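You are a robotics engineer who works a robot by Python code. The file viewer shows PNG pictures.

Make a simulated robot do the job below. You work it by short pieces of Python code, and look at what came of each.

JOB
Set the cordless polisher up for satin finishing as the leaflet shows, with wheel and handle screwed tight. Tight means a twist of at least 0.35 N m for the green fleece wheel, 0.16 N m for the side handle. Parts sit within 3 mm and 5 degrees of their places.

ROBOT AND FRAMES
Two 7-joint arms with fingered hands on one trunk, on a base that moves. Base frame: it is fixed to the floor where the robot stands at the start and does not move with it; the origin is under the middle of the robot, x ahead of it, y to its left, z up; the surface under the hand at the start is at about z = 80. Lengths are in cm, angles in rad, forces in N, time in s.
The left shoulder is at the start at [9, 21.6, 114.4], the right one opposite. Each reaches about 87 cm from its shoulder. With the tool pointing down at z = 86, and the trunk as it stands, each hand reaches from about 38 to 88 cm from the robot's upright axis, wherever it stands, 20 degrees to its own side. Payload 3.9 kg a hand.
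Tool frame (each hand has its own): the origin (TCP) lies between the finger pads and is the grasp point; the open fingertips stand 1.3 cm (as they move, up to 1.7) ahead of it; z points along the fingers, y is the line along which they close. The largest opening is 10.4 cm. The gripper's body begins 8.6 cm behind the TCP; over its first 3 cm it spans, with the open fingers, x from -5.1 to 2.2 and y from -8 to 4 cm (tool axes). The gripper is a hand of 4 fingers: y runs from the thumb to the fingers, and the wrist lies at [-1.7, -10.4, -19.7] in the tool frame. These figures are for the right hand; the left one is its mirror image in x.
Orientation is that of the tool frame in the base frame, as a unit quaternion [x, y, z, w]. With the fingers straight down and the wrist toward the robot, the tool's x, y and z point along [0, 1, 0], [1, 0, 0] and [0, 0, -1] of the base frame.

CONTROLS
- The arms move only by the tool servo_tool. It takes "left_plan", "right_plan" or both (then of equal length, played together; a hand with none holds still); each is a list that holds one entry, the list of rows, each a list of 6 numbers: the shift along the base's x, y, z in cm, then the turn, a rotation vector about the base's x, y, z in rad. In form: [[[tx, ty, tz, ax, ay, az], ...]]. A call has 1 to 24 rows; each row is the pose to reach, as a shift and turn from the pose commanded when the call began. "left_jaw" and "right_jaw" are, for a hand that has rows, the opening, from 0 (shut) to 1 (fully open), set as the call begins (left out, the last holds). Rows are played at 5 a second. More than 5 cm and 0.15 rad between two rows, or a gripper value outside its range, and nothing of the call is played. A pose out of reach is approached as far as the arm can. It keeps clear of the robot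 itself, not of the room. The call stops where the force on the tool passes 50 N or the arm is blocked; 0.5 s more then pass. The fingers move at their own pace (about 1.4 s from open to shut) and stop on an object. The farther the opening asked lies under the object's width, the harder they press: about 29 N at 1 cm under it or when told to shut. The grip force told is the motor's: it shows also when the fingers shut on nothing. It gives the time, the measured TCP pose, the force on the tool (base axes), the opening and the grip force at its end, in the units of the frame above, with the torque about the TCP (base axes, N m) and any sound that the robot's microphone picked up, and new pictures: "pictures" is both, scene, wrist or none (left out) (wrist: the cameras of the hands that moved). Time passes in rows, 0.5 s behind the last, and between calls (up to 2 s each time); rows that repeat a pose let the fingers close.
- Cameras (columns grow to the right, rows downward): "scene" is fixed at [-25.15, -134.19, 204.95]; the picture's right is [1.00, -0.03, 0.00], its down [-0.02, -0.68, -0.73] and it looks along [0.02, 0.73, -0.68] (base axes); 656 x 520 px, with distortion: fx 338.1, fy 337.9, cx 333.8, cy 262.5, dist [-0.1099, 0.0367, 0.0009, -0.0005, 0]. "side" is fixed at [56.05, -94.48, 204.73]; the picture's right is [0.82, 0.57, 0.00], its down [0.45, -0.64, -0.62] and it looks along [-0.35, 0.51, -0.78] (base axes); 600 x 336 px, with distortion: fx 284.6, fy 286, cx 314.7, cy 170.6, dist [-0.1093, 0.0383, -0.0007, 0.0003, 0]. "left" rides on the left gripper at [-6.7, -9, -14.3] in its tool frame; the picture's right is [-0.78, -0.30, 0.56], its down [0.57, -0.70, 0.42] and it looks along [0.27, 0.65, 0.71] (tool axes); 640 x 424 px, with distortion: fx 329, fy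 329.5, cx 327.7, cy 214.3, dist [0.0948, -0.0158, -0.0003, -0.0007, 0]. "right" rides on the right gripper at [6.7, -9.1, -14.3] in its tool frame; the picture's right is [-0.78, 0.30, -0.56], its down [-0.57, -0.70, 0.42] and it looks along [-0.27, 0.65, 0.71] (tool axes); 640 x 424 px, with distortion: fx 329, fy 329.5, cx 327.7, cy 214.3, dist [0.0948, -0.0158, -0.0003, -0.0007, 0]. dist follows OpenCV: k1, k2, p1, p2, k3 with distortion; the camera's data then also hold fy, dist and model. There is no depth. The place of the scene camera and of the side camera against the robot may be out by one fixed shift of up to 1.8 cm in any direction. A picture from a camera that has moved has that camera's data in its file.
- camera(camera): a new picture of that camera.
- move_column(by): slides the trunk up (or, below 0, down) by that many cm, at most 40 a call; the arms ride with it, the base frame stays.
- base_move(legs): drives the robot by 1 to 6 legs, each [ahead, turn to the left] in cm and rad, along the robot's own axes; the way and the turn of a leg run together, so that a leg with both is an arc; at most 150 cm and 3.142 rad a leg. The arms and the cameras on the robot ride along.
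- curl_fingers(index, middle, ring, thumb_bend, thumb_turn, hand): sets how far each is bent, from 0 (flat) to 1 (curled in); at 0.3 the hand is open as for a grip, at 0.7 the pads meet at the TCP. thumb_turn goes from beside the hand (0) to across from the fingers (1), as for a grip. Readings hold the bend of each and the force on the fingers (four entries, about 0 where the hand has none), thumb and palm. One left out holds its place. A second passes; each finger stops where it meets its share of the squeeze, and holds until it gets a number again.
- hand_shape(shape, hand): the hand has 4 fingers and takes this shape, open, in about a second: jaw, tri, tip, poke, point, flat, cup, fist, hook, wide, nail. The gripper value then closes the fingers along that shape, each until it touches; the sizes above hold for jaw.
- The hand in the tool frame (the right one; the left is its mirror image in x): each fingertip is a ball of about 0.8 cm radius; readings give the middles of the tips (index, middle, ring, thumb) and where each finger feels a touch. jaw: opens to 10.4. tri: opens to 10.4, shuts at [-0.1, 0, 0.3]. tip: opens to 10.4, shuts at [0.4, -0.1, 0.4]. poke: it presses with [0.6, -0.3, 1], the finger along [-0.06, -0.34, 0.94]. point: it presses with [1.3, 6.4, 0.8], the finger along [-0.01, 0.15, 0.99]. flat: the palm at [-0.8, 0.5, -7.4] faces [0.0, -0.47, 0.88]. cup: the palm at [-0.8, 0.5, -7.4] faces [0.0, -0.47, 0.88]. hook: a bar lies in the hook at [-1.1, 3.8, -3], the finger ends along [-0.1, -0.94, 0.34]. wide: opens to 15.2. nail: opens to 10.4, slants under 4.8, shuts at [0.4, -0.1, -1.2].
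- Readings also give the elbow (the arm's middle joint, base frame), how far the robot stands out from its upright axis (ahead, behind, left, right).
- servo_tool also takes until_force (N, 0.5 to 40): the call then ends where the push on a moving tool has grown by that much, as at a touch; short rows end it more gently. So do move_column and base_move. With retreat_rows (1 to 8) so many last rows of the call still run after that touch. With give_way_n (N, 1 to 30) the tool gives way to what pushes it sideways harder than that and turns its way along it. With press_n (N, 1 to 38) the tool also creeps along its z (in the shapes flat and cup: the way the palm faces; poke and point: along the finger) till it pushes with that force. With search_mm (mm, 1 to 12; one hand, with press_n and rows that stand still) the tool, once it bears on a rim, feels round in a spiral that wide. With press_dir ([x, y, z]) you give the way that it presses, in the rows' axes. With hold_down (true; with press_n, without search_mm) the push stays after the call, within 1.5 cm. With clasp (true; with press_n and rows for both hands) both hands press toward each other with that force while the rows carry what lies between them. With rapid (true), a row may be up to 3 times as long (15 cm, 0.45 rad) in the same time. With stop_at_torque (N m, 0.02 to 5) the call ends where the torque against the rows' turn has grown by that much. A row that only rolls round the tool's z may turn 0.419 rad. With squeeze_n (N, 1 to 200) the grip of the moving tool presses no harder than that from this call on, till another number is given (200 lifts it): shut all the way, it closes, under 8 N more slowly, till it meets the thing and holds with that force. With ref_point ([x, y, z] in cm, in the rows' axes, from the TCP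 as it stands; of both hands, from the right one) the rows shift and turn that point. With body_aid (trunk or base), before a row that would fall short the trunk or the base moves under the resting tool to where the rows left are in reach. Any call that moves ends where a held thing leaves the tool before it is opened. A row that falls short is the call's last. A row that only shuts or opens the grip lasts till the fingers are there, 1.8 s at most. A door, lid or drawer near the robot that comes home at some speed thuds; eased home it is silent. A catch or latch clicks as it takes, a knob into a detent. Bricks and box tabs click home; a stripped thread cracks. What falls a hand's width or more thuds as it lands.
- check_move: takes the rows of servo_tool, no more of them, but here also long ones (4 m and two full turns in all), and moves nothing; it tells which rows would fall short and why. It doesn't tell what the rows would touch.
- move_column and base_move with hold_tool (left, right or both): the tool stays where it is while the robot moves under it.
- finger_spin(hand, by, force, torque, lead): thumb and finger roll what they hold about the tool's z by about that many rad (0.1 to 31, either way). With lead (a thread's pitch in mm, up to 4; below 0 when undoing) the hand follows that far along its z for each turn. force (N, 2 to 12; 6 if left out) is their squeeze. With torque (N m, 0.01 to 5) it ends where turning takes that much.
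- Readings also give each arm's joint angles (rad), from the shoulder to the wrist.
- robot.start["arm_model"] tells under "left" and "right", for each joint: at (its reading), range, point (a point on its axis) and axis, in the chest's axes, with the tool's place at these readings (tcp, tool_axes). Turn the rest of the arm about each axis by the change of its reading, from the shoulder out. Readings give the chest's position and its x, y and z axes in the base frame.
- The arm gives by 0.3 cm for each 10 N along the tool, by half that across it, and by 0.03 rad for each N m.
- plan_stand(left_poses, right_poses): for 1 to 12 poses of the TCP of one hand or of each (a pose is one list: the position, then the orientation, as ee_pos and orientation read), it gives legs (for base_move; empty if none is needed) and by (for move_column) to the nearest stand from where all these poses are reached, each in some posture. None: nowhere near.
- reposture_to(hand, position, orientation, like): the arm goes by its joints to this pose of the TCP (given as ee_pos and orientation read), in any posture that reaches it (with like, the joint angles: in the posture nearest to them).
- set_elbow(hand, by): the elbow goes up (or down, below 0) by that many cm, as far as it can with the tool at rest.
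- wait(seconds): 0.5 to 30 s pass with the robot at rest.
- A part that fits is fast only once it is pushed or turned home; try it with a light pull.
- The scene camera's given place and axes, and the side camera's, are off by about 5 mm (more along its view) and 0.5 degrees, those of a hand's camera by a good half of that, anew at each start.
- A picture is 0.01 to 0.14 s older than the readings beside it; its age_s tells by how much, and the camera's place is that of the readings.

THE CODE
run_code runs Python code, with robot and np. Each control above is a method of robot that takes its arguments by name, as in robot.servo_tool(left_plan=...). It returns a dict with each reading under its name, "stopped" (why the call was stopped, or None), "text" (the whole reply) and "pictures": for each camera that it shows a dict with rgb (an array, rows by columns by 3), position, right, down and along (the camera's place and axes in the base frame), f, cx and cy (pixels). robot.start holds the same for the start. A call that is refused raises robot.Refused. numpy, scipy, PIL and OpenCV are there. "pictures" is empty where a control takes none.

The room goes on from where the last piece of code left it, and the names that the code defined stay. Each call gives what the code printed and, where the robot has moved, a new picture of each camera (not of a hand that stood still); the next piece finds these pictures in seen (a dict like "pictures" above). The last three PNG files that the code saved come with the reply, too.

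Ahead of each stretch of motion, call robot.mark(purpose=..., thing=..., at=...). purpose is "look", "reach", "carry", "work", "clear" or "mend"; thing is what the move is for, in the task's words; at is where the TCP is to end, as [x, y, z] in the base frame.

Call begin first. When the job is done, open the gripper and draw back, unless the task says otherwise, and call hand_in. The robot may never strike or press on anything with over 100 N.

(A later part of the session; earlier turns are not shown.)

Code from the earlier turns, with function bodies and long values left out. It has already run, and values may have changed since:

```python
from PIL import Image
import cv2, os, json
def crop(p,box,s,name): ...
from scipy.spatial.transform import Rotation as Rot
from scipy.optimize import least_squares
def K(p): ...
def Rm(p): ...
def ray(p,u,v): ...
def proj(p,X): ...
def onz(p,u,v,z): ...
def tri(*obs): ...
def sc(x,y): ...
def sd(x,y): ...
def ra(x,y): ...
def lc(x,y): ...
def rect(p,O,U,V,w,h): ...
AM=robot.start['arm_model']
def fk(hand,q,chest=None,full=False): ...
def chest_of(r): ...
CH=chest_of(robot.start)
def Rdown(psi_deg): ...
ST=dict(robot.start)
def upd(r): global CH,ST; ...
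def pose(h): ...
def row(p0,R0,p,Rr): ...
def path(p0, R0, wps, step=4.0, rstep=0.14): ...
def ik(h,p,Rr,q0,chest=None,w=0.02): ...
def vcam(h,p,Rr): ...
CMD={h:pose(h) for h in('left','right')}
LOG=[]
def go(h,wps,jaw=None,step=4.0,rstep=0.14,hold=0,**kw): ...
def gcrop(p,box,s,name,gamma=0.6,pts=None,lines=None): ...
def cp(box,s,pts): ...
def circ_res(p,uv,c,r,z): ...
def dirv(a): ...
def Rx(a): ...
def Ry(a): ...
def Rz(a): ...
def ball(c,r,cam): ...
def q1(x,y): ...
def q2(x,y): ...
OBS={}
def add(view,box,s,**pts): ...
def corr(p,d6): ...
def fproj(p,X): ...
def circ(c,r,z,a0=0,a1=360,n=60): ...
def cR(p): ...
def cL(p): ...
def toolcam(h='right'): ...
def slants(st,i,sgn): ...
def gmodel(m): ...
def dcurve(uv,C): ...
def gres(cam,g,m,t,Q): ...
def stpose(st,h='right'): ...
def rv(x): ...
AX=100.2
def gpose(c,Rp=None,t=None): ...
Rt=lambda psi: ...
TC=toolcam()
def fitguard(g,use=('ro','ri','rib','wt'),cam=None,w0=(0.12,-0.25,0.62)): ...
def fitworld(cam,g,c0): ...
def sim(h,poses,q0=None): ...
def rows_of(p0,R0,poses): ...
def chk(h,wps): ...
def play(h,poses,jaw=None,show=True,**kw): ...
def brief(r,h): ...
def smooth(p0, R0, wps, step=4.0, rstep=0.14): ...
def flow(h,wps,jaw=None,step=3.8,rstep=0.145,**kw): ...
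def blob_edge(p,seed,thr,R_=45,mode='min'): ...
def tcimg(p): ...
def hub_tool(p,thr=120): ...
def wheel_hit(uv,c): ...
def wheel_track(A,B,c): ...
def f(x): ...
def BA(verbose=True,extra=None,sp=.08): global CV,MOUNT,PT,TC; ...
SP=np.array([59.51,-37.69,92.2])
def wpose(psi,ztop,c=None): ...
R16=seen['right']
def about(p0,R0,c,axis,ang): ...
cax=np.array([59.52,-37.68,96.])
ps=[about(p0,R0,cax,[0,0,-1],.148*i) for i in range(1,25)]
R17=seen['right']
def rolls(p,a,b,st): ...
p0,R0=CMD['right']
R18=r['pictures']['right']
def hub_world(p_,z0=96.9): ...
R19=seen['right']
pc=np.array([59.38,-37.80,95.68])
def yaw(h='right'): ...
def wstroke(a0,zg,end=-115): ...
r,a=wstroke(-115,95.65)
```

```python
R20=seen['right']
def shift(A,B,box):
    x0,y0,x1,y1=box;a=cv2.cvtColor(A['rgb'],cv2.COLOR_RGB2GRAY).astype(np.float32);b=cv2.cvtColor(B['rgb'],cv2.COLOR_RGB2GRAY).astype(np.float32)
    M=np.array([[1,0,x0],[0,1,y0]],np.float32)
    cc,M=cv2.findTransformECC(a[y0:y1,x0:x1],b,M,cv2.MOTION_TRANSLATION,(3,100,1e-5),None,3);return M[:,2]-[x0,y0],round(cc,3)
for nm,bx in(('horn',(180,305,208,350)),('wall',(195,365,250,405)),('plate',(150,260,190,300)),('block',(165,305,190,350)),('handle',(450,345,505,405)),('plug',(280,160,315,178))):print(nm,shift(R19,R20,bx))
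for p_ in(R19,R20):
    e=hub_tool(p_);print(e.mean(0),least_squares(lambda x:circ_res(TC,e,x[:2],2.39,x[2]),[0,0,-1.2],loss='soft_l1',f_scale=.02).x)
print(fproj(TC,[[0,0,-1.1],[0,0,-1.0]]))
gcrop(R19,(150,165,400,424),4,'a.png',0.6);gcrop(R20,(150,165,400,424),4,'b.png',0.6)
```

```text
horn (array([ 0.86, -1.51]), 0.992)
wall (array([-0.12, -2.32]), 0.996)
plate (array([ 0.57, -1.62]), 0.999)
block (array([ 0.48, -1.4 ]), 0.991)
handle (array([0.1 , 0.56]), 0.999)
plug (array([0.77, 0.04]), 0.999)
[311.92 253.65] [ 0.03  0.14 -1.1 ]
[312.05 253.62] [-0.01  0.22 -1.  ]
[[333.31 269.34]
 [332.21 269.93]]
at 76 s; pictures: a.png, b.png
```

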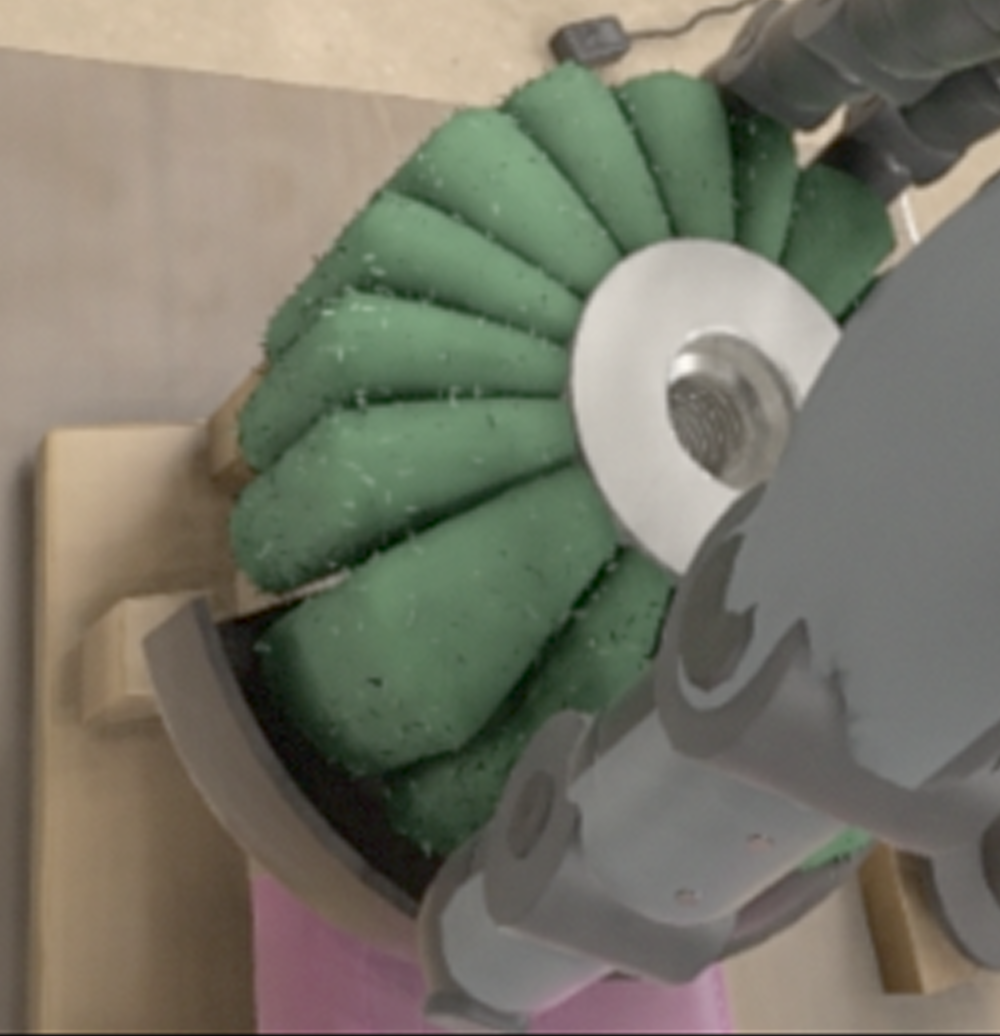

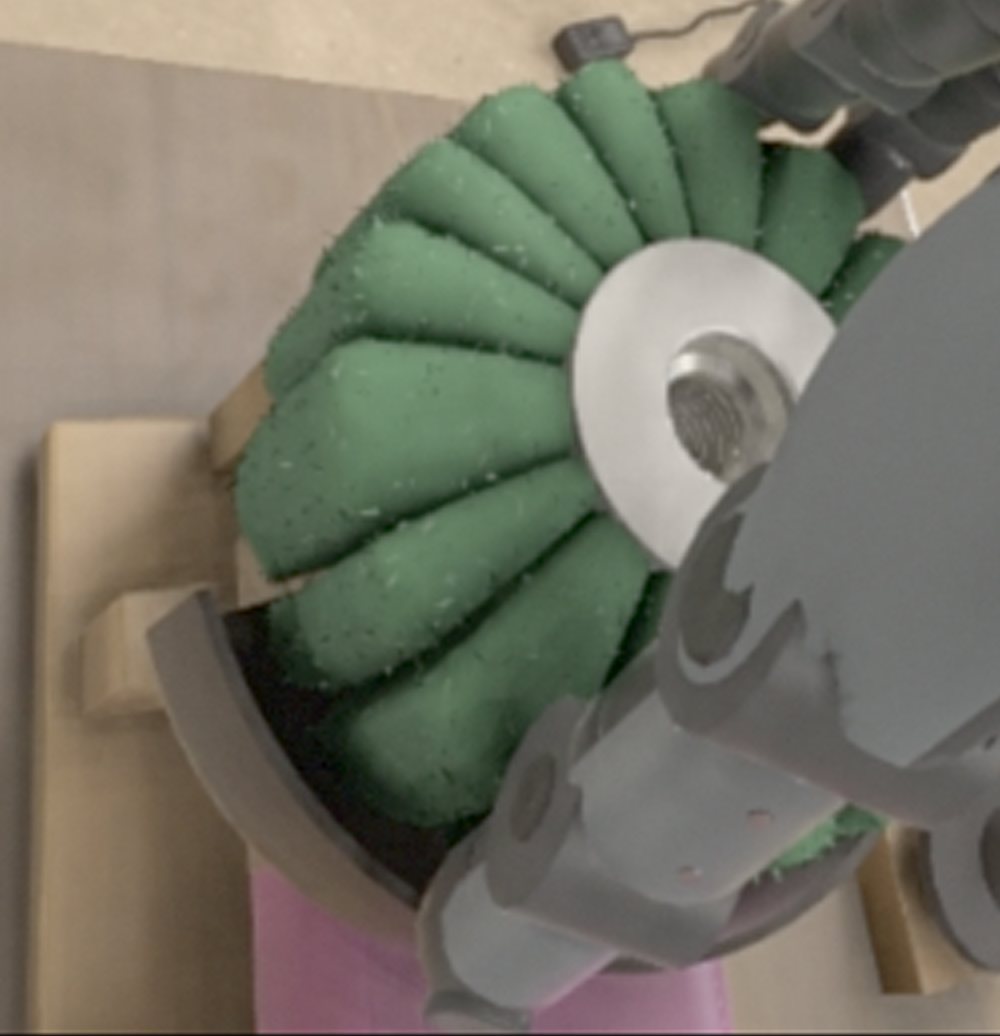

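```python
def gray(p_):
    g=cv2.cvtColor(p_['rgb'],cv2.COLOR_RGB2GRAY).astype(np.float32);return g
def regpose(A,B,feats):
    # feats: (u,v,z,halfsize) static patches in A; returns camera of B consistent with cR(A)
    ca=cR(A);X=[];U=[]
    for u,v,z,hs in feats:
        try:d,cc=shift(A,B,(u-hs,v-hs,u+hs,v+hs))
        except Exception as e:continue
        X.append(onz(ca,u,v,z));U.append(np.array([u,v])+d)
    X=np.array(X);U=np.array(U)
    s=least_squares(lambda x:(fproj(corr(ca,x),X)-U).ravel(),np.zeros(6),loss='soft_l1',f_scale=.1);print('reg res',np.abs(s.fun).max().round(2),np.median(np.abs(s.fun)).round(3),len(X))
    return ca,corr(ca,s.x)
def hubfit(cam,p_):
    e=hub_tool(p_);return least_squares(lambda x:circ_res(cam,e,x[:2],2.39,x[2]),[59.5,-37.7,96.9],loss='soft_l1',f_scale=.02).x,least_squares(lambda x:circ_res(cam,e,[59.42,-37.8],x[1],x[0]),[96.9,2.39],loss='soft_l1',f_scale=.02).x
ca,cb=regpose(R19,R20,[(165,275,81.3,10),(176,330,84,10),(198,318,94,9),(487,390,92.1,12),(470,358,92.1,9),(297,175,0,12),(355,105,0,14),(245,22,0,14),(575,25,85,15),(525,135,20,14),(380,408,81,9),(220,410,89,9),(60,280,80.3,30)])
print(hubfit(ca,R19),hubfit(cb,R20))
R21=[l for l in LOG if l.get('pictures') and 'right' in l['pictures']][-1]['pictures']['right']
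Image.fromarray(np.vstack([R18['rgb'],R21['rgb']])).save('a.png')
```

```text
reg res 1.45 0.071 13
(array([ 59.41, -37.82,  96.91]), array([96.94,  2.39])) (array([ 59.37, -37.85,  96.75]), array([96.84,  2.38]))
at 76 s; pictures: a.png
```

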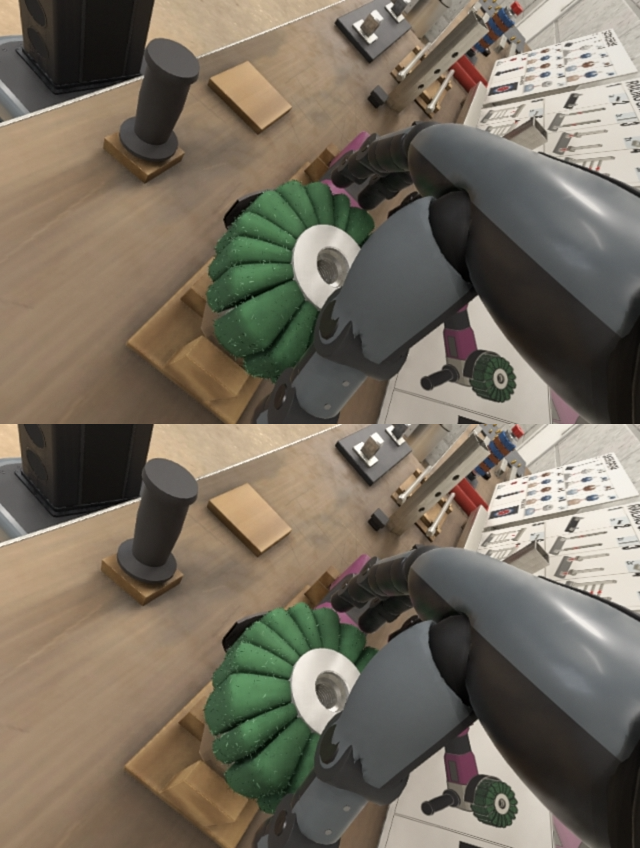

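```python
for i in range(3):
    r,a=wstroke(a,95.62)
    if r['stopped'] or abs(r['right_wrist_torque'][2])>0.2 or 'heard' in r['text']:break
print(i,a)
```

```text
free [59.43, -37.62, 95.39] (array([ 59.35, -37.85,  96.77]), array([96.55]))
{'clock': 85.2, 'stopped': None, 'ee_pos': [59.44, -37.51, 95.43], 'force': [-3.0, -1.1, 0.3], 'wrist_torque': [-0.05, -0.05, 0.11], 'opening': 9.86, 'grasp_force': 8.2, 'finger forces': [6.1, 1.7, 0.0, 0.1, 5.5, 0.0], 'joint angles': [1.379, 1.147, -1.347, 1.539, 1.368, -2.028, 2.621], 'elbow': [30.3, -41.7, 116.73]}
  yaw -115.0 z [0.002, 0.002, -1.0]
  | right_touch: [[1.21, 5.22, -0.83], [-0.99, 5.43, 0.33], -, [0.0, -5.12, -0.81]]
  | right joints allow a turn about the tool's z of: [0.524, -4.363]
free [59.36, -37.81, 95.63] (array([ 59.36, -37.81,  96.56]), array([96.4]))
{'clock': 94.4, 'stopped': 'stopped in row 16 (right hand): the torque grew by the amount asked; the commanded pose is now the measured one', 'ee_pos': [59.54, -37.67, 95.62], 'force': [1.0, 0.1, 1.3], 'wrist_torque': [0.0, 0.01, -0.36], 'opening': 9.65, 'grasp_force': 7.6, 'finger forces': [4.1, 3.7, 0.0, 0.1, 6.2, 0.0], 'joint angles': [1.241, 1.285, -1.243, 1.789, 1.117, -1.864, 2.246], 'elbow': [26.61, -44.93, 116.05]}
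  yaw -87.3 z [0.014, 0.0, -1.0]
  | right_touch: [[1.1, 5.18, -0.38], [-0.95, 5.25, 0.42], -, [0.46, -5.09, -0.45]]
  | right joints allow a turn about the tool's z of: [1.047, -4.712]
1 -87.25046503684158
at 94 s; pictures: scene, right, side
```

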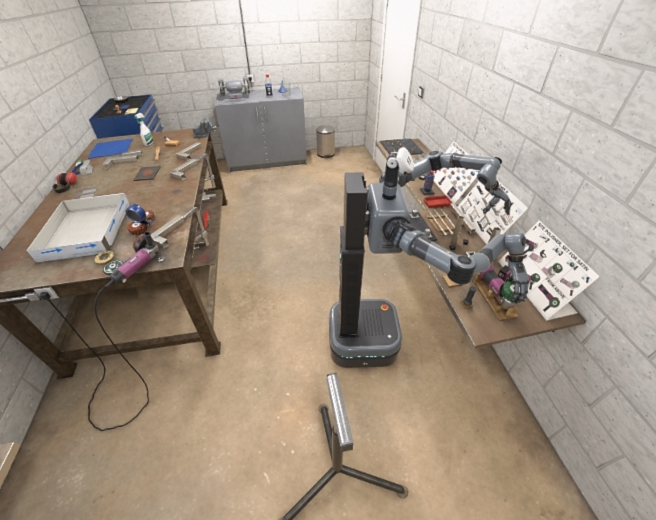

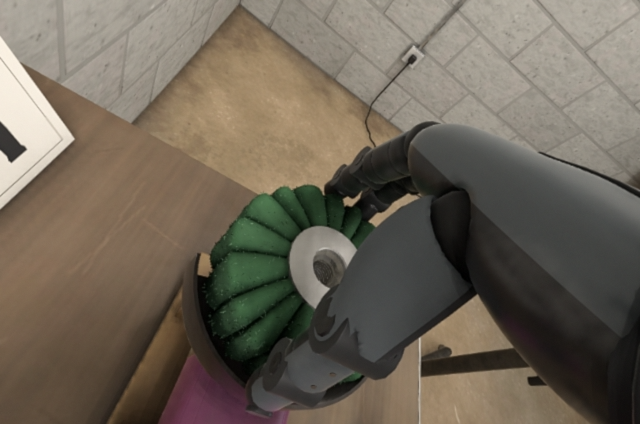

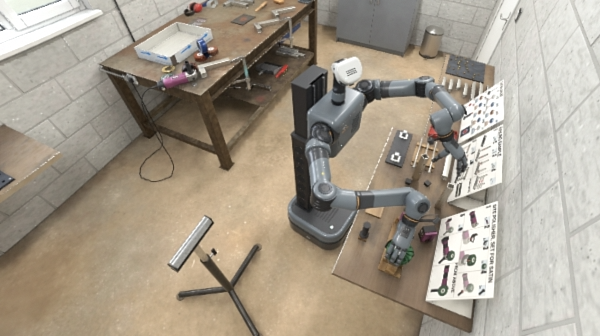

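```python
P22=dict(seen);R22=seen['right']
CMD['right']=pose('right');p0,R0=CMD['right']
def wturn(d,n,**kw):
    p0,R0=CMD['right'];ps=[(p0,rv(R0[:,2]*d*i/n)@R0) for i in range(1,n+1)];ps+=[ps[-1]]
    return play('right',ps,**kw)
r=wturn(0.14,5,jaw=0.58,squeeze_n=20)
print(r['right_fingertips'])
```

```text
{'clock': 96.0, 'stopped': None, 'ee_pos': [59.6, -37.88, 95.8], 'force': [1.6, -4.2, 3.8], 'wrist_torque': [-0.21, -0.18, 0.65], 'opening': 10.11, 'grasp_force': 19.7, 'finger forces': [21.2, 8.1, 1.6, 0.0, 21.3, 0.0], 'joint angles': [1.276, 1.253, -1.265, 1.742, 1.162, -1.916, 2.346], 'elbow': [27.6, -44.23, 115.91]}
  yaw -94.1 z [0.022, -0.007, -1.0]
  | right_touch: [[1.11, 5.03, -0.16], [-1.04, 5.07, 0.44], [-3.15, 4.4, 0.02], [-0.2, -5.34, -0.39]]
  | right joints allow a turn about the tool's z of: [0.873, -4.887]
[[1.1, 5.88, 0.33], [-1.06, 5.78, 0.38], [-3.36, 4.88, -0.02], [-0.21, -5.99, 0.09]]
at 96 s; pictures: scene, right, side
```

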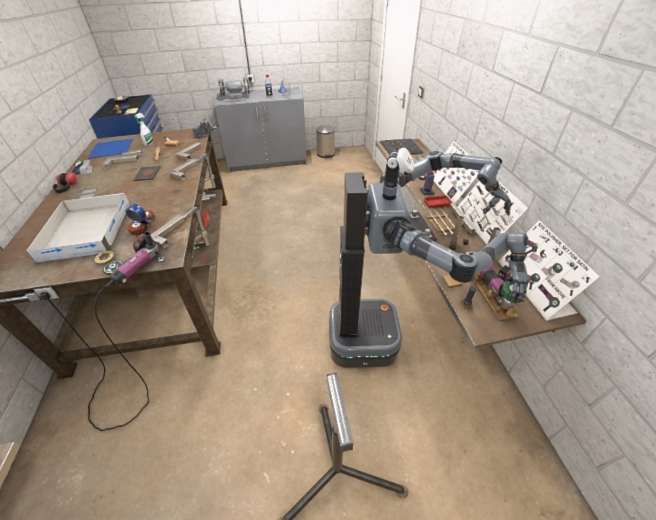

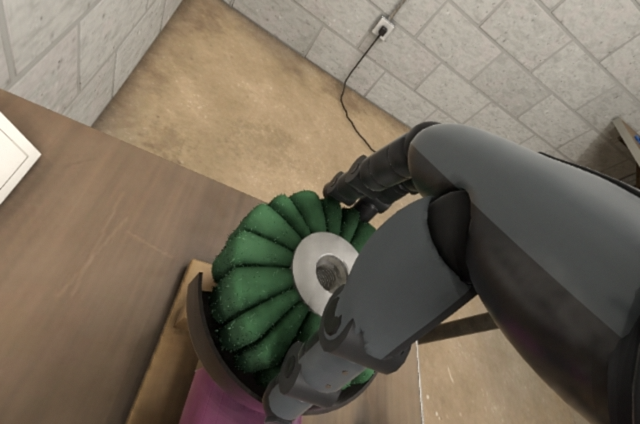

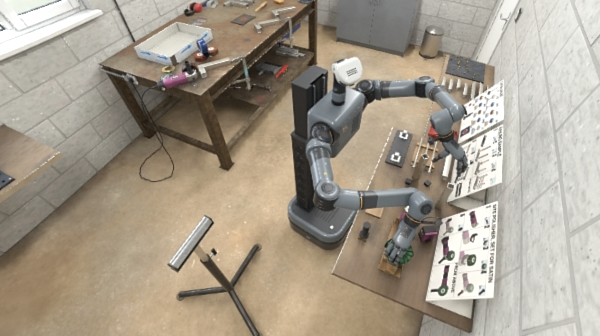

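```python
P23=dict(seen);R23=seen['right']
print(hub_world(R22,96.4),hub_world(R23,96.4))
HT=PT['htop'].copy()
cam=CV['R15']
lf15=cp((60,40),3.5,[(122,385),(135,345),(135,425),(190,462),(255,473),(310,455),(333,410),(322,375)])
lf0=cp((0,30),4,[(343,1115),(360,1065),(365,1165),(430,1190),(500,1168),(540,1125),(548,1090)])
s=least_squares(lambda x:np.r_[circ_res(CV['R15'],lf15,HT[:2],x[0],x[1]),circ_res(CV['R0'],lf0,HT[:2],x[0],x[1])],[2.2,82.5]);print('lower flange',s.x,s.fun)
hl=[circ(HT,1.63,HT[2]),circ(HT,1.63,HT[2]-.4),circ(HT,1.35,HT[2]-1.5),circ(HT,1.45,HT[2]-4.5),circ(HT,1.35,s.x[1]),circ(HT,s.x[0],s.x[1])]
gcrop(CV['R15'],(70,50,180,205),7,'a.png',0.55,lines=hl)
gcrop(cR(R19),(360,340,505,424),8,'b.png',0.55,lines=hl)
for k in('hb1','hb2','hb3'):print(k,onz(CV['R15'],*OBS[k,'R15'],81.7))
```

```text
(array([ 59.61, -37.82,  96.41]), array([96.55])) (array([ 59.34, -37.7 ,  96.52]), array([96.6]))
lower flange [ 2.19 82.99] [-0.06 -0.02  0.04  0.03  0.03  0.01  0.02  0.08 -0.07  0.   -0.07  0.02  0.01  0.   -0.03]
hb1 [ 40.6  -35.52  81.7 ]
hb2 [ 44.85 -34.82  81.7 ]
hb3 [ 44.12 -30.42  81.7 ]
at 96 s; pictures: a.png, b.png
```

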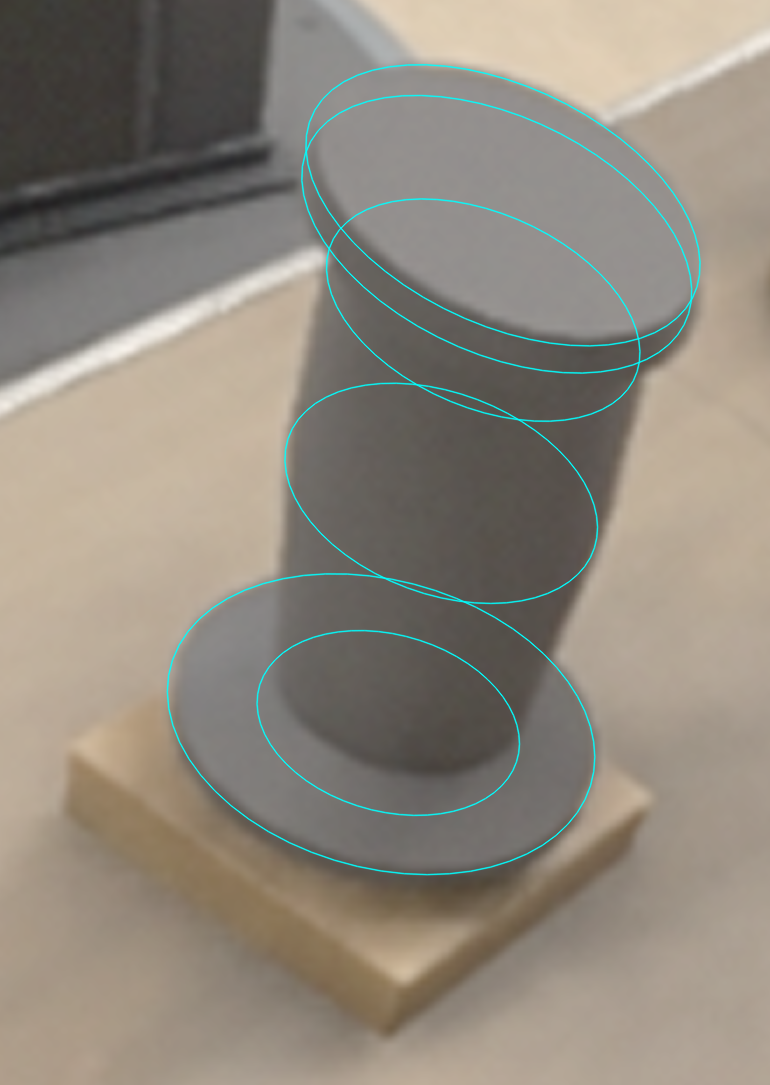

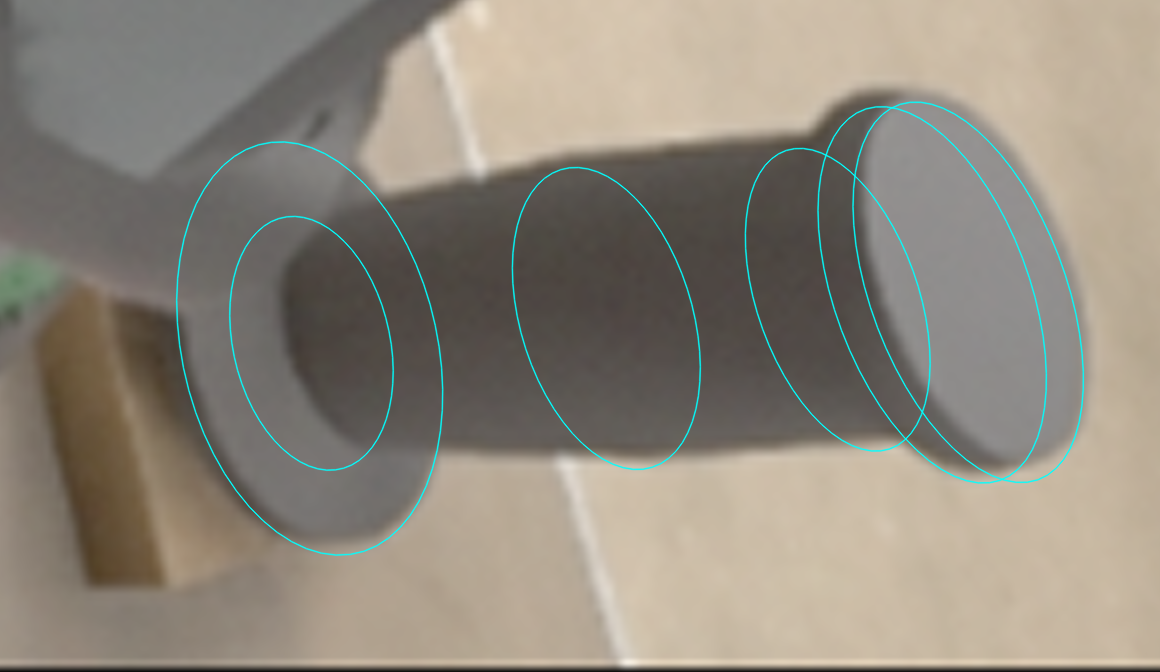

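```python
BO=PT['boss'].copy();A_=dirv(AX-90)
def Rh(phi):
    y=np.array([0,0,-1.]);R_=np.array([np.cross(y,A_),y,A_]).T;return R_@Rz(phi)
ph=BO-8.6*A_
def ik_sw(h,p,Rr,q0,chest,w=0.02):
    return ik(h,p,Rr,q0,chest,w)
lo,hi=np.array(AM['right']['range']).T
rng=np.random.default_rng(0)
def sols(p,Rr,chest,n=12):
    out=[]
    for i in range(n):
        q0=rng.uniform(lo,hi);q,e=ik('right',p,Rr,q0,chest,w=.002)
        if e<.05:out.append(q)
    return out
qn=np.array(ST['right_joint angles'])
for dx,dz in((0,0),(0,15),(0,-12),(-12,0),(-20,0)):
    ch=(CH[0]+[dx,0,dz],CH[1]);print('base',dx,'trunk',dz)
    pk=np.r_[HT[:2],90.5]
    way=path(*CMD['right'],[(np.array([59.5,-37.7,101]),Rdown(-90)),(pk+[0,0,8],Rdown(-80)),(pk,Rdown(-80)),(pk+[0,0,5],Rdown(-80)),(ph-3*A_+[0,0,4],Rh(-90)),(ph,Rh(-90))],4,.2)
    q=qn;me=0
    for p_,R_ in way:q,e=ik('right',p_,R_,q,ch);me=max(me,e)
    print(' max err',round(me,2))
    for phi in range(-90,91,30):
        for k in range(3):q,e=ik('right',ph,Rh(phi-20+10*k) if phi>-90 else Rh(phi),q,ch)
        print('  ',phi,q,round(e,2),fk('right',q,ch,True)[2][3])
```

```text
base 0 trunk 0
 max err 2.76
   -90 [-0.49 -0.36  0.19  2.08 -0.59  0.02  1.97] 0.0 [ -2.27 -12.22  87.03]
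   -60 [-0.53 -0.17  0.07  2.29 -0.25 -0.52  2.18] 0.0 [ -4.57 -16.99  86.48]
   -30 [-0.45 -0.07  0.18  2.42  0.16 -0.97  2.38] 0.0 [ -2.92 -20.3   85.42]
   0 [-0.31 -0.01  0.41  2.42  0.61 -1.34  2.64] 0.0 [  0.51 -22.88  84.42]
   30 [-0.17  0.02  0.64  2.32  1.03 -1.59  2.94] 0.0 [  4.11 -24.54  83.94]
   60 [ 0.27 -0.25  1.13  2.13  1.06 -1.98  2.97] 3.54 [ 15.87 -17.29  85.45]
   90 [ 0.42 -0.28  1.38  1.84  1.21 -1.98  2.97] 11.84 [ 18.78 -16.23  86.7 ]
base 0 trunk 15
 max err 0.0
   -90 [-0.35 -0.35  0.34  1.63 -0.22  0.37  1.59] 0.0 [  0.9  -13.21 100.82]
   -60 [-0.45 -0.28  0.21  1.86 -0.05 -0.12  1.92] 0.0 [ -2.02 -14.5  101.18]
   -30 [-0.47 -0.14  0.19  2.03  0.28 -0.57  2.17] 0.0 [ -3.34 -18.36 100.78]
   0 [-0.42 -0.01  0.31  2.07  0.7  -0.94  2.41] 0.0 [ -2.46 -22.37 100.2 ]
   30 [-0.32  0.07  0.48  1.97  1.12 -1.22  2.63] 0.0 [ -0.14 -25.5   99.74]
   60 [-0.22  0.13  0.63  1.77  1.48 -1.44  2.86] 0.0 [  2.76 -27.65  99.51]
   90 [-0.28  0.51  0.37  1.47  2.2  -1.29  2.97] 0.0 [  1.25 -37.14 103.42]
base 0 trunk -12
 max err 13.05
   -90 [ 2.05  2.54 -2.54  2.48 -0.15 -0.74  2.97] 13.05 [ -4.64 -47.06 101.27]
   -60 [ 2.18  2.54 -2.54  2.48  0.41 -0.76  2.97] 11.68 [ -3.45 -47.47  99.96]
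   -30 [ 1.83  2.54 -2.21  2.48  1.1  -0.45  2.97] 9.36 [ -5.99 -46.39 104.89]
   0 [ 0.45  2.5  -0.82  2.48  2.83  0.07  2.45] 1.44 [  3.09 -41.5  122.21]
   30 [ 1.2   2.41 -1.5   2.38  2.83 -0.36  2.6 ] 0.0 [ -2.43 -45.71 114.26]
   60 [ 1.89  2.47 -2.12  2.19  2.83 -0.71  2.84] 0.0 [ -4.02 -47.45 105.2 ]
   90 [ 2.35  2.54 -2.54  1.95  2.83 -0.92  2.97] 6.55 [ -1.56 -47.95  98.4 ]
base -12 trunk 0
 max err 0.68
   -90 [-0.09 -0.23  0.4   1.72 -1.57 -0.01  2.97] 0.68 [ -4.78 -16.99  84.22]
   -60 [-0.18  0.18  0.01  1.93 -0.5  -0.63  2.71] 0.0 [ -7.53 -27.54  84.31]
   -30 [-0.13  0.26  0.08  2.07  0.07 -0.95  2.75] 0.0 [ -6.03 -29.92  84.76]
   0 [-0.04  0.26  0.26  2.09  0.55 -1.2   2.87] 0.0 [ -3.48 -30.5   84.94]
   30 [ 0.13  0.12  0.54  1.99  0.87 -1.49  2.97] 0.0 [  1.6  -27.16  84.84]
   60 [ 0.67 -0.14  1.2   1.8   0.73 -1.98  2.97] 0.03 [ 14.07 -19.11  90.41]
   90 [ 1.   -0.08  1.7   1.5   0.58 -1.98  2.97] 6.72 [ 20.03 -18.87  96.56]
base -20 trunk 0
 max err 4.05
   -90 [ 0.15 -0.13  0.43  1.48 -1.57 -0.09  2.97] 1.1 [ -6.11 -19.65  84.61]
   -60 [ 0.09  0.12  0.09  1.66 -0.5  -0.6   2.64] 0.0 [ -7.26 -25.89  84.48]
   -30 [ 0.15  0.16  0.15  1.79  0.03 -0.94  2.64] 0.0 [ -5.47 -27.17  85.06]
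   0 [ 0.25  0.16  0.33  1.8   0.44 -1.22  2.75] 0.0 [ -2.61 -27.36  85.97]
   30 [ 0.36  0.16  0.54  1.7   0.78 -1.43  2.93] 0.0 [  0.38 -27.51  87.26]
   60 [ 0.72  0.    1.09  1.5   0.72 -1.78  2.97] 0.0 [  8.25 -22.44  92.05]
   90 [ 1.15  0.13  1.81  1.19  0.35 -1.98  2.97] 0.85 [ 15.11 -23.62 101.49]
at 96 s; pictures: none, as the robot has not moved
```

```python
def scan(p,Rr,ch,q0s):
    out=[]
    for q0 in q0s:
        q,e=ik('right',p,Rr,q0,ch,w=.003)
        if e<.05:
            el=fk('right',q,ch,True)[2][3]-ch[0]
            if el[1]<-26 or el[0]>20: out.append((min((q-lo).min(),(hi-q).min()),q,el+ch[0]))
    return out
import time;t0_=time.time()
seeds=[np.array([a,b,c,2.0,d,e_,g]) for (a,b,c) in((-.3,.3,.2),(0,.9,-.2),(.5,1.5,-.8),(1.2,2.0,-1.3)) for (d,e_,g) in((.5,-1,2.2),(-2.5,1,-1),(2.5,1,-1),(-1,-.5,2.5))]
for dx,dz in((0,0),(0,12),(0,24),(-15,0),(-15,12)):
    ch=(CH[0]+[dx,0,dz],CH[1]);print('base',dx,'trunk',dz)
    for phi in(-100,-60,0,40,80):
        o=scan(ph,Rh(phi),ch,seeds)
        for sg_ in(1,-1):
            oo=[x_ for x_ in o if x_[1][6]*sg_>0]
            if oo:
                b=max(oo,key=lambda x:x[0]);print('  ',phi,round(b[0],2),b[1],b[2])
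print(time.time()-t0_)
```

```text
base 0 trunk 0
   -100 0.22 [-0.6   0.84 -0.1   2.29  2.    0.89  0.09] [ -5.81 -42.74  96.19]
   -60 0.03 [-0.61  0.3  -0.04  2.21 -0.63 -0.54  2.97] [ -8.37 -29.47  88.85]
   0 0.09 [-0.49  0.32  0.29  2.42  0.7  -1.09  2.9 ] [ -4.96 -31.59  87.79]
   0 0.39 [-0.52  0.47  0.5   2.13 -2.05  0.97 -0.53] [ -5.68 -35.75  90.11]
   40 0.45 [ 0.17  2.07 -0.92  1.98 -2.41 -0.56  1.59] [  8.57 -48.77 124.77]
   40 0.63 [-0.51  0.66  0.42  1.88 -1.38  0.99 -0.38] [ -4.67 -40.38  93.  ]
   80 0.45 [ 0.83  1.87 -1.67  1.73 -2.41 -1.07  2.07] [ 10.47 -50.39 119.85]
   80 0.77 [-0.38  0.53  0.41  1.66 -1.03  1.22 -0.17] [ -1.59 -37.64  89.53]
base 0 trunk 12
   -100 0.61 [-0.45  0.68 -0.33  1.9   1.61  0.91  0.39] [ -3.23 -39.12 103.24]
   -100 0.24 [-0.5   0.17  0.19  1.61 -2.63 -0.51 -1.92] [ -5.04 -26.98  98.57]
   -60 0.41 [-0.32  1.18 -0.48  2.11  2.46  0.98  0.73] [  2.65 -48.42 112.73]
   -60 0.12 [-0.59  0.34  0.15  2.04  2.75  0.34 -0.28] [ -7.76 -31.15 101.06]
   0 0.33 [ 0.83  1.73 -1.74  2.18  2.49  0.52  2.22] [ 13.37 -50.57 128.85]
   0 0.66 [-0.2   1.61 -0.76  1.86 -1.34 -0.29 -0.41] [  6.87 -51.34 123.58]
   40 0.56 [ 0.77  1.69 -1.74  1.7  -2.3  -0.64  1.29] [ 13.79 -50.62 127.68]
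   40 0.76 [-0.39  0.35  0.41  1.61 -1.54  1.1  -0.69] [ -2.22 -33.08  99.31]
   80 0.57 [ 0.72  1.5  -1.79  1.37 -2.3  -1.21  1.89] [ 16.68 -49.92 123.  ]
   80 0.88 [-0.03  1.46 -1.03  1.63  0.63  1.01 -1.4 ] [  8.08 -50.78 119.  ]
base 0 trunk 24
   -100 0.88 [-0.17  0.6  -0.63  1.34  1.48  1.13  0.72] [  4.32 -37.05 111.87]
   -100 0.46 [-0.24  0.35 -0.1   0.97 -2.4  -0.94 -1.9 ] [  2.64 -31.75 109.63]
   -60 0.76 [-0.39  0.55 -0.26  1.69  1.95  0.56  0.7 ] [ -1.95 -36.38 112.87]
   -60 0.72 [-0.41  0.35 -0.04  1.33 -2.14 -0.37 -1.63] [ -2.48 -31.57 110.81]
   0 0.6 [ 0.43  1.37 -1.47  1.82  2.26  0.55  2.31] [ 14.96 -49.55 129.91]
   0 1.05 [ 0.16  1.31 -1.21  1.47 -1.61 -0.4  -0.18] [ 11.16 -49.43 127.1 ]
   40 0.7 [ 0.65  1.29 -1.81  1.26 -2.16 -0.81  1.17] [ 18.72 -48.24 129.64]
   40 0.84 [-0.31  0.44  0.15  1.21 -1.22  0.91 -1.1 ] [  0.41 -34.88 111.37]
   80 0.6 [ 0.58  1.05 -1.86  0.79 -2.18 -1.4   1.89] [ 20.24 -44.79 123.35]
   80 0.81 [ 0.21  1.09 -1.39  1.11  0.67  1.2  -1.45] [ 12.73 -46.41 121.48]
base -15 trunk 0
   -100 0.52 [ 0.17  1.15 -0.63  1.9   2.34  1.13  0.19] [ -1.78 -47.74 100.02]
   -100 0.61 [-0.11  0.68 -0.13  1.91  2.16  0.73 -0.15] [ -8.16 -40.15  89.85]
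   -60 0.34 [-0.07  0.14  0.04  1.84 -0.49 -0.62  2.66] [ -7.3  -26.52  84.04]
   0 0.78 [ 0.77  1.68 -1.24  1.73 -1.8   0.13  0.35] [ -0.1  -50.31 116.45]
   0 0.82 [-0.05  1.13 -0.05  1.7  -1.94  0.61 -0.1 ] [ -6.11 -48.43 100.18]
   40 0.1 [ 1.4   1.64 -1.93  1.62 -2.76 -0.45  2.01] [  3.   -48.88 120.05]
   40 1.04 [-0.02  0.86  0.09  1.47 -1.34  0.87 -0.33] [ -5.45 -44.48  94.15]
   80 0.43 [ 1.11  1.51 -1.77  1.3  -2.43 -1.01  2.29] [  5.27 -48.66 115.47]
   80 0.98 [ 0.41  1.48 -1.08  1.53  0.55  0.84 -1.02] [ -0.59 -50.34 109.26]
base -15 trunk 12
   -100 0.99 [ 0.05  0.7  -0.5   1.53  1.85  0.92  0.33] [ -3.83 -39.87 101.97]
   -100 0.27 [-0.03  0.18  0.23  1.21 -2.6  -0.47 -2.04] [ -6.15 -28.21  96.38]
   -60 0.22 [ 0.01  0.84 -0.34  1.7   2.64  0.73  0.32] [ -4.97 -43.06 104.65]
   -60 0.11 [-0.11  0.41  0.07  1.67  2.75  0.47 -0.28] [ -8.46 -34.09  98.22]
   0 1.01 [ 0.35  1.33 -0.9   1.47 -1.85  0.08  0.11] [  0.21 -49.33 117.36]
   0 1.02 [ 0.01  1.02 -0.32  1.45 -1.84  0.34 -0.33] [ -4.83 -46.37 108.77]
   40 0.45 [ 1.09  1.35 -1.89  1.28 -2.41 -0.6   1.63] [  8.38 -47.13 124.64]
   40 1.18 [ 0.02  0.85 -0.22  1.23 -0.98  0.69 -0.77] [ -4.45 -43.54 105.23]
   80 0.59 [ 0.93  1.15 -1.86  0.87 -2.27 -1.2   2.17] [ 10.21 -44.96 118.7 ]
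   80 1.0 [ 0.51  1.19 -1.37  1.17  0.64  1.01 -1.17] [  3.61 -47.14 114.41]
152.65250325202942
at 96 s; pictures: none, as the robot has not moved
```

```python
def rows_long(p0,R0,poses):
    return rows_of(p0,R0,poses)
pk=np.r_[HT[:2],90.4]
def test(dz,dx,psi,phis,first):
    o=np.array([-dx,0,-dz])
    w=[(np.array([59.5,-37.7,101])+o,Rdown(-90))]
    if psi>0:w+=[(np.array([52,-36,101])+o,Rdown(0))]
    w+=[(pk+[0,0,7]+o,Rdown(psi)),(pk+o,Rdown(psi)),(pk+[0,0,5]+o,Rdown(psi))]
    Ra,Rb=Rdown(psi),Rh(first);v=Rot.from_matrix(Rb@Ra.T).as_rotvec()
    w+=[(pk+[0,-2,5]+o,rv(v/2)@Ra),(ph-3*A_+[0,0,2]+o,Rb)]
    n0=len(w)
    w+=[(ph+o,Rh(f_)) for f_ in phis]
    try:t=chk('right',w)
    except Exception as e:t=str(e)
    print('dz',dz,'dx',dx,'psi',psi,'n0',n0,phis,t[:170])
for dz in(0,10,20,28):
    test(dz,0,-80,[-90,-60,-30,0,30,60,80,40,0,-45,-90],-90)
    test(dz,0,100,[80,40,0,-30,-60,-90,-45,0,40,80],80)
```

```text
dz 0 dx 0 psi -80 n0 6 [-90, -60, -30, 0, 30, 60, 80, 40, 0, -45, -90] right hand would fall short: row 5, 6, 7, 8, 12, 13, 14, 17 (row 5: joint 4, 6 at its end (1 is at the shoulder); short by 1.8 cm and 0.803 rad; another posture of the ar
dz 0 dx 0 psi 100 n0 7 [80, 40, 0, -30, -60, -90, -45, 0, 40, 80] right hand would fall short: row 7, 8, 9, 10, 11, 12, 13, 14, 15 (row 7: joint 2, 7 at its end (1 is at the shoulder); short by 3.0 cm and 0.506 rad; another posture of t
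dz 10 dx 0 psi -80 n0 6 [-90, -60, -30, 0, 30, 60, 80, 40, 0, -45, -90] right hand would fall short: row 6, 7, 8, 17 (row 6: the arm would meet the robot's body; short by 2.4 cm and 0.262 rad; another posture of the arm reaches the last pose;
dz 10 dx 0 psi 100 n0 7 [80, 40, 0, -30, -60, -90, -45, 0, 40, 80] right hand would fall short: row 7, 8, 9, 10, 11, 12, 13, 14, 15, 16, 17 (row 7: joint 3, 7 at its end (1 is at the shoulder); short by 5.4 cm and 0.908 rad; another post
dz 20 dx 0 psi -80 n0 6 [-90, -60, -30, 0, 30, 60, 80, 40, 0, -45, -90] right hand would fall short: row 6, 7, 8, 9, 17 (row 6: joint 7 at its end (1 is at the shoulder); short by 4.1 cm and 0.436 rad; another posture of the arm reaches the l
dz 20 dx 0 psi 100 n0 7 [80, 40, 0, -30, -60, -90, -45, 0, 40, 80] right hand would fall short: row 7, 8, 9, 10, 11, 12, 13, 14 (row 7: joint 7 at its end (1 is at the shoulder); short by 2.3 cm and 0.367 rad; another posture of the arm 
dz 28 dx 0 psi -80 n0 6 [-90, -60, -30, 0, 30, 60, 80, 40, 0, -45, -90] right hand would fall short: row 6, 7, 8, 9, 11, 12, 13, 14, 15 (row 6: joint 7 at its end (1 is at the shoulder); short by 5.3 cm and 0.559 rad; another posture of the a
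dz 28 dx 0 psi 100 n0 7 [80, 40, 0, -30, -60, -90, -45, 0, 40, 80] right hand would fall short: row 12, 13, 14, 15 (row 12: the arm would meet the robot's body; short by 0.0 cm and 1.1 rad; another posture of the arm reaches the last pos
at 96 s; pictures: scene, side
```

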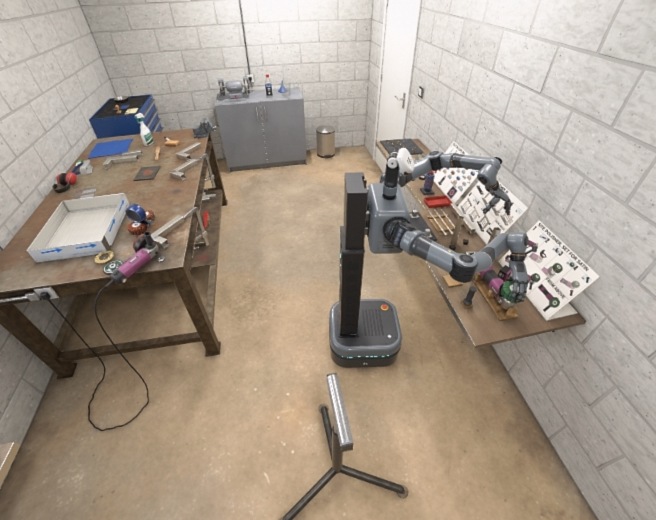

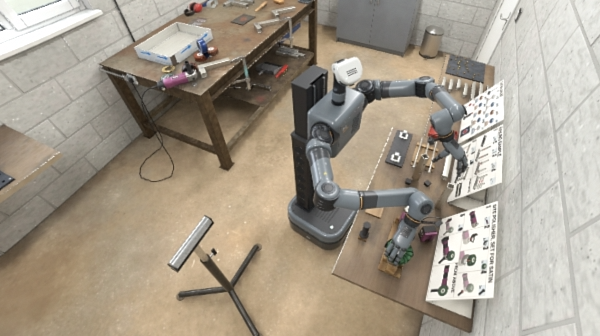

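```python
import re
def test(dz,dx,psi,phis,first,back=3):
    o=np.array([-dx,0,-dz])
    w=[(np.array([59.5,-37.7,101])+o,Rdown(-90))]
    w+=[(pk+[0,0,7]+o,Rdown(psi)),(pk+o,Rdown(psi)),(pk+[0,0,5]+o,Rdown(psi))]
    Ra,Rb=Rdown(psi),Rh(first);v=Rot.from_matrix(Rb@Ra.T).as_rotvec()
    w+=[(pk+[1,-2,5]+o,rv(v/3)@Ra),(pk+[1,-4,3]+o,rv(v*2/3)@Ra),(ph-back*A_+o,Rb)]
    lab=['up','over','pick','lift','t1','t2','pre']+list(phis)
    w+=[(ph+o,Rh(f_)) for f_ in phis]
    try:t=chk('right',w)
    except Exception as e:t=str(e)
    m=re.search(r'fall short: row ([\d, ]+)\(row \d+: ([^;]*)',t)
    print('dz',dz,'dx',dx,'psi',psi,'first',first,'| short:',[lab[int(i)-1] for i in m.group(1).split(',')] if m else t[:60],m.group(2)[:30] if m else '')
for dz,dx in((5,0),(10,0),(15,0),(0,-10),(8,-10),(16,-10),(0,-20),(10,-20)):
    for psi,first in((-80,-45),(-110,-45),(-80,-75)):
        test(dz,dx,psi,[first,-30,0,30,60,80,40,0,-30,-45,-60,-75,-90],first)
```

```text
dz 5 dx 0 psi -80 first -45 | short: ['t2', 'pre', -45, -30, 80, 40, -75, -90] the arm would meet the robot's
dz 5 dx 0 psi -110 first -45 | short: [80, 40, -75, -90] joint 6, 7 at its end (1 is at
dz 5 dx 0 psi -80 first -75 | short: ['t1', 'pre', -75, 80, 40, -75, -90] joint 4, 6 at its end (1 is at
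dz 10 dx 0 psi -80 first -45 | short: [-75, -90] the arm would meet the robot's
dz 10 dx 0 psi -110 first -45 | short: [-75, -90] the arm would meet the robot's
dz 10 dx 0 psi -80 first -75 | short: ['pre', -75, -30, -75, -90] the arm would meet the robot's
dz 15 dx 0 psi -80 first -45 | short: [-60, -75, -90] the arm would meet the robot's
dz 15 dx 0 psi -110 first -45 | short: [-60, -75, -90] the arm would meet the robot's
dz 15 dx 0 psi -80 first -75 | short: ['pre', -75, -30, -60, -75, -90] the arm would meet the robot's
dz 0 dx -10 psi -80 first -45 | short: [80, 40, -90] joint 6, 7 at its end (1 is at
dz 0 dx -10 psi -110 first -45 | short: [80, 40, -90] joint 6, 7 at its end (1 is at
dz 0 dx -10 psi -80 first -75 | short: [80, 40, -90] joint 6, 7 at its end (1 is at
dz 8 dx -10 psi -80 first -45 | short: [-75, -90] the arm would meet the robot's
dz 8 dx -10 psi -110 first -45 | short: [-75, -90] the arm would meet the robot's
dz 8 dx -10 psi -80 first -75 | short: ['pre', -75, -75, -90] the arm would meet the robot's
dz 16 dx -10 psi -80 first -45 | short: [-75, -90] the arm would meet the robot's
dz 16 dx -10 psi -110 first -45 | short: [-75, -90] the arm would meet the robot's
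dz 16 dx -10 psi -80 first -75 | short: ['pre', -75, -30, -75, -90] the arm would meet the robot's
dz 0 dx -20 psi -80 first -45 | short: ['up', -90] the arm is stretched
dz 0 dx -20 psi -110 first -45 | short: ['up', 'over', -90] the arm is stretched
dz 0 dx -20 psi -80 first -75 | short: ['up', -90] the arm is stretched
dz 10 dx -20 psi -80 first -45 | short: ['up', -75, -90] the arm is stretched
dz 10 dx -20 psi -110 first -45 | short: ['up', 'over', -75, -90] the arm is stretched
dz 10 dx -20 psi -80 first -75 | short: ['up', 'pre', -75, -75, -90] the arm is stretched
at 96 s; pictures: scene, side
```

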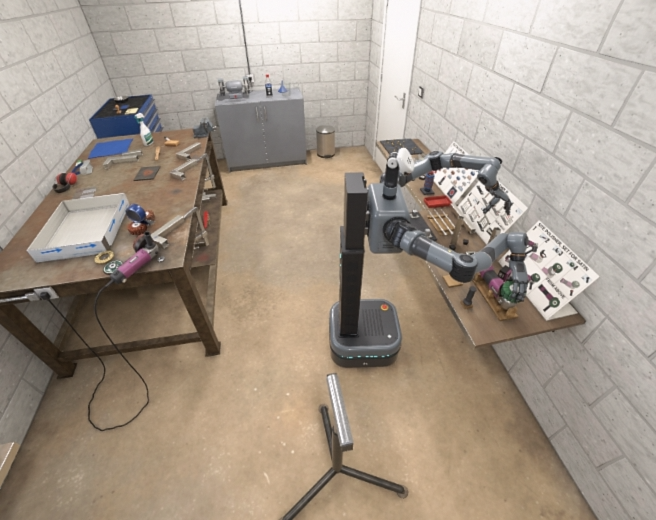

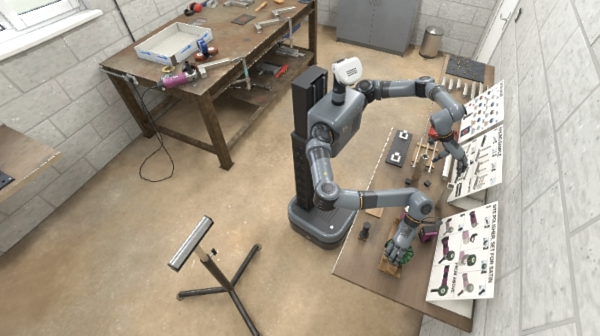

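```python
robot.mark(purpose='clear',thing='green fleece wheel',at=[59.5,-37.7,105.7])
p0,R0=CMD['right']
r=play('right',[(p0,R0)],jaw=0.85,show=False,pictures='wrist');R24=r['pictures']['right'];print(r['right_wrist_torque'],r['right_opening'],hub_world(R24,96.4))
z0=ST['chest position'][2]
r=upd(robot.move_column(by=10));brief(r,'right');print(r['chest position'],r['left_ee_pos'])
r=upd(robot.hand_shape(shape='tri',hand='right'));print(r['right_ee_pos'],r['right_orientation'])
```

```text
[-0.01, 0.03, 0.0] 13.08 (array([ 59.39, -37.77,  96.42]), array([96.58]))
{'clock': 100.1, 'stopped': None, 'ee_pos': [59.74, -37.7, 105.51], 'force': [-0.4, 0.5, -0.1], 'wrist_torque': [-0.01, 0.02, 0.01], 'opening': 13.06, 'grasp_force': 0.0, 'finger forces': [0.0, 0.0, 0.1, 0.0, 0.0, 0.1], 'joint angles': [1.272, 1.258, -1.269, 1.751, 1.152, -1.904, 2.339], 'elbow': [26.81, -44.22, 126.51]}
  yaw -93.2 z [0.026, -0.011, -1.0]
[0.03, -0.03, 122.9] [60.74, 0.35, 121.15]
[59.65, -37.78, 105.82] [0.999, -0.028, 0.015, 0.006]
at 101 s; pictures: scene, right, left, side
```

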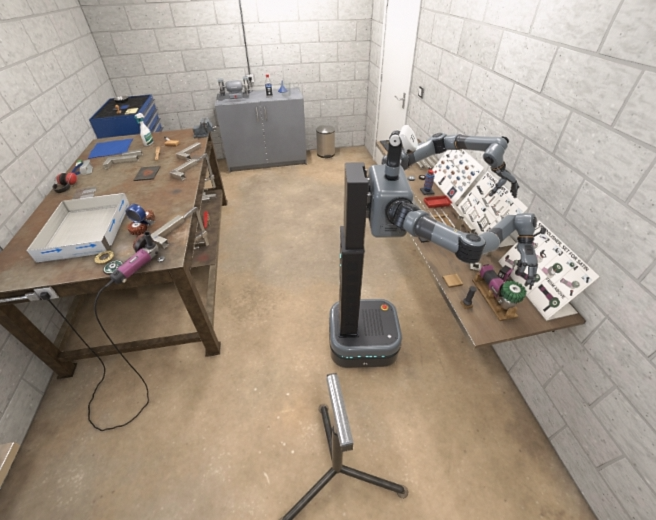

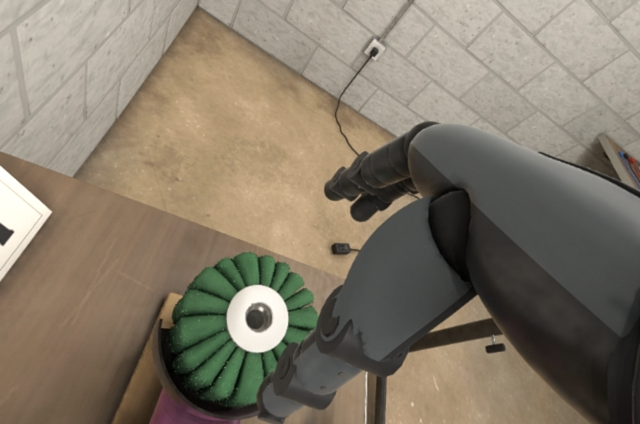

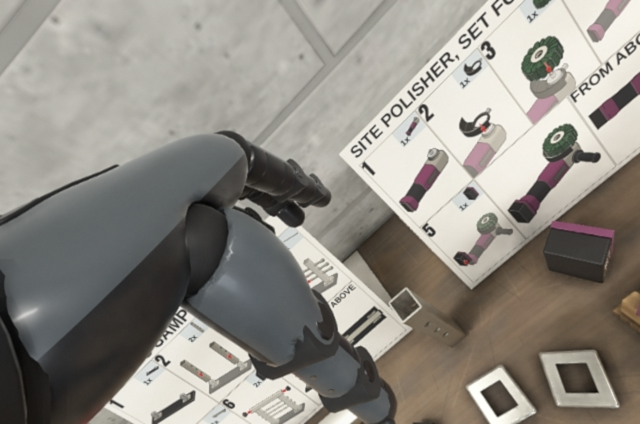

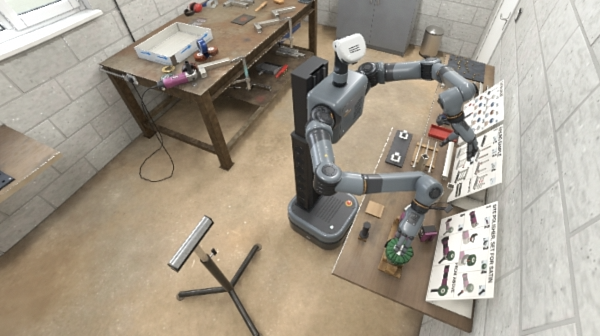

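```python
P25=dict(seen);L25=seen['left']
CMD['right']=(np.array([59.68,-37.75,105.7]),pose('right')[1]);CMD['left']=(np.array([60.66,0.42,121.25]),Rdown(0))
GD=2.7
pk=np.r_[HT[:2],HT[2]-GD];ph=BO-6.9*A_
def test(psi,phis,first,back=4.6):
    w=[(pk+[0,0,7],Rdown(psi)),(pk,Rdown(psi)),(pk+[0,0,4],Rdown(psi))]
    Ra,Rb=Rdown(psi),Rh(first);v=Rot.from_matrix(Rb@Ra.T).as_rotvec()
    w+=[(pk+[1,-2,4.5],rv(v/3)@Ra),(pk+[1,-4.5,2.5],rv(v*2/3)@Ra),(ph-back*A_,Rb)]
    lab=['over','pick','lift','t1','t2','pre']+list(phis)
    w+=[(ph,Rh(f_)) for f_ in phis]
    t=chk('right',w)
    m=re.search(r'fall short: row ([\d, ]+)\(row \d+: ([^;]*)',t)
    print('psi',psi,'first',first,'| short:',[lab[int(i)-1] for i in m.group(1).split(',')] if m else t[:60],m.group(2)[:30] if m else '')
for psi,first in((-95,-55),(-110,-55),(-95,-45),(-110,-45),(-95,-35),(-120,-35)):
    test(psi,[first,-30,0,30,68,40,0,-30,-55,-30,0,30,68,0,-55],first)
c=vcam('right',ph-4.6*A_,Rh(-45));print(proj(c,[BO,BO-2*A_]))
c=vcam('right',pk+[0,0,7],Rdown(-105));print(proj(c,[BO,HT]))
```

```text
psi -95 first -55 | short: every row is in reach 
psi -110 first -55 | short: every row is in reach 
psi -95 first -45 | short: every row is in reach 
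psi -110 first -45 | short: every row is in reach 
psi -95 first -35 | short: every row is in reach 
psi -120 first -35 | short: ['over', 'pick', 'lift', 't1'] joint 6, 7 at its end (1 is at
[[243.41 323.25]
 [253.89 317.84]]
[[ 76.35 192.36]
 [287.46 300.58]]
at 105 s; pictures: scene, side
```

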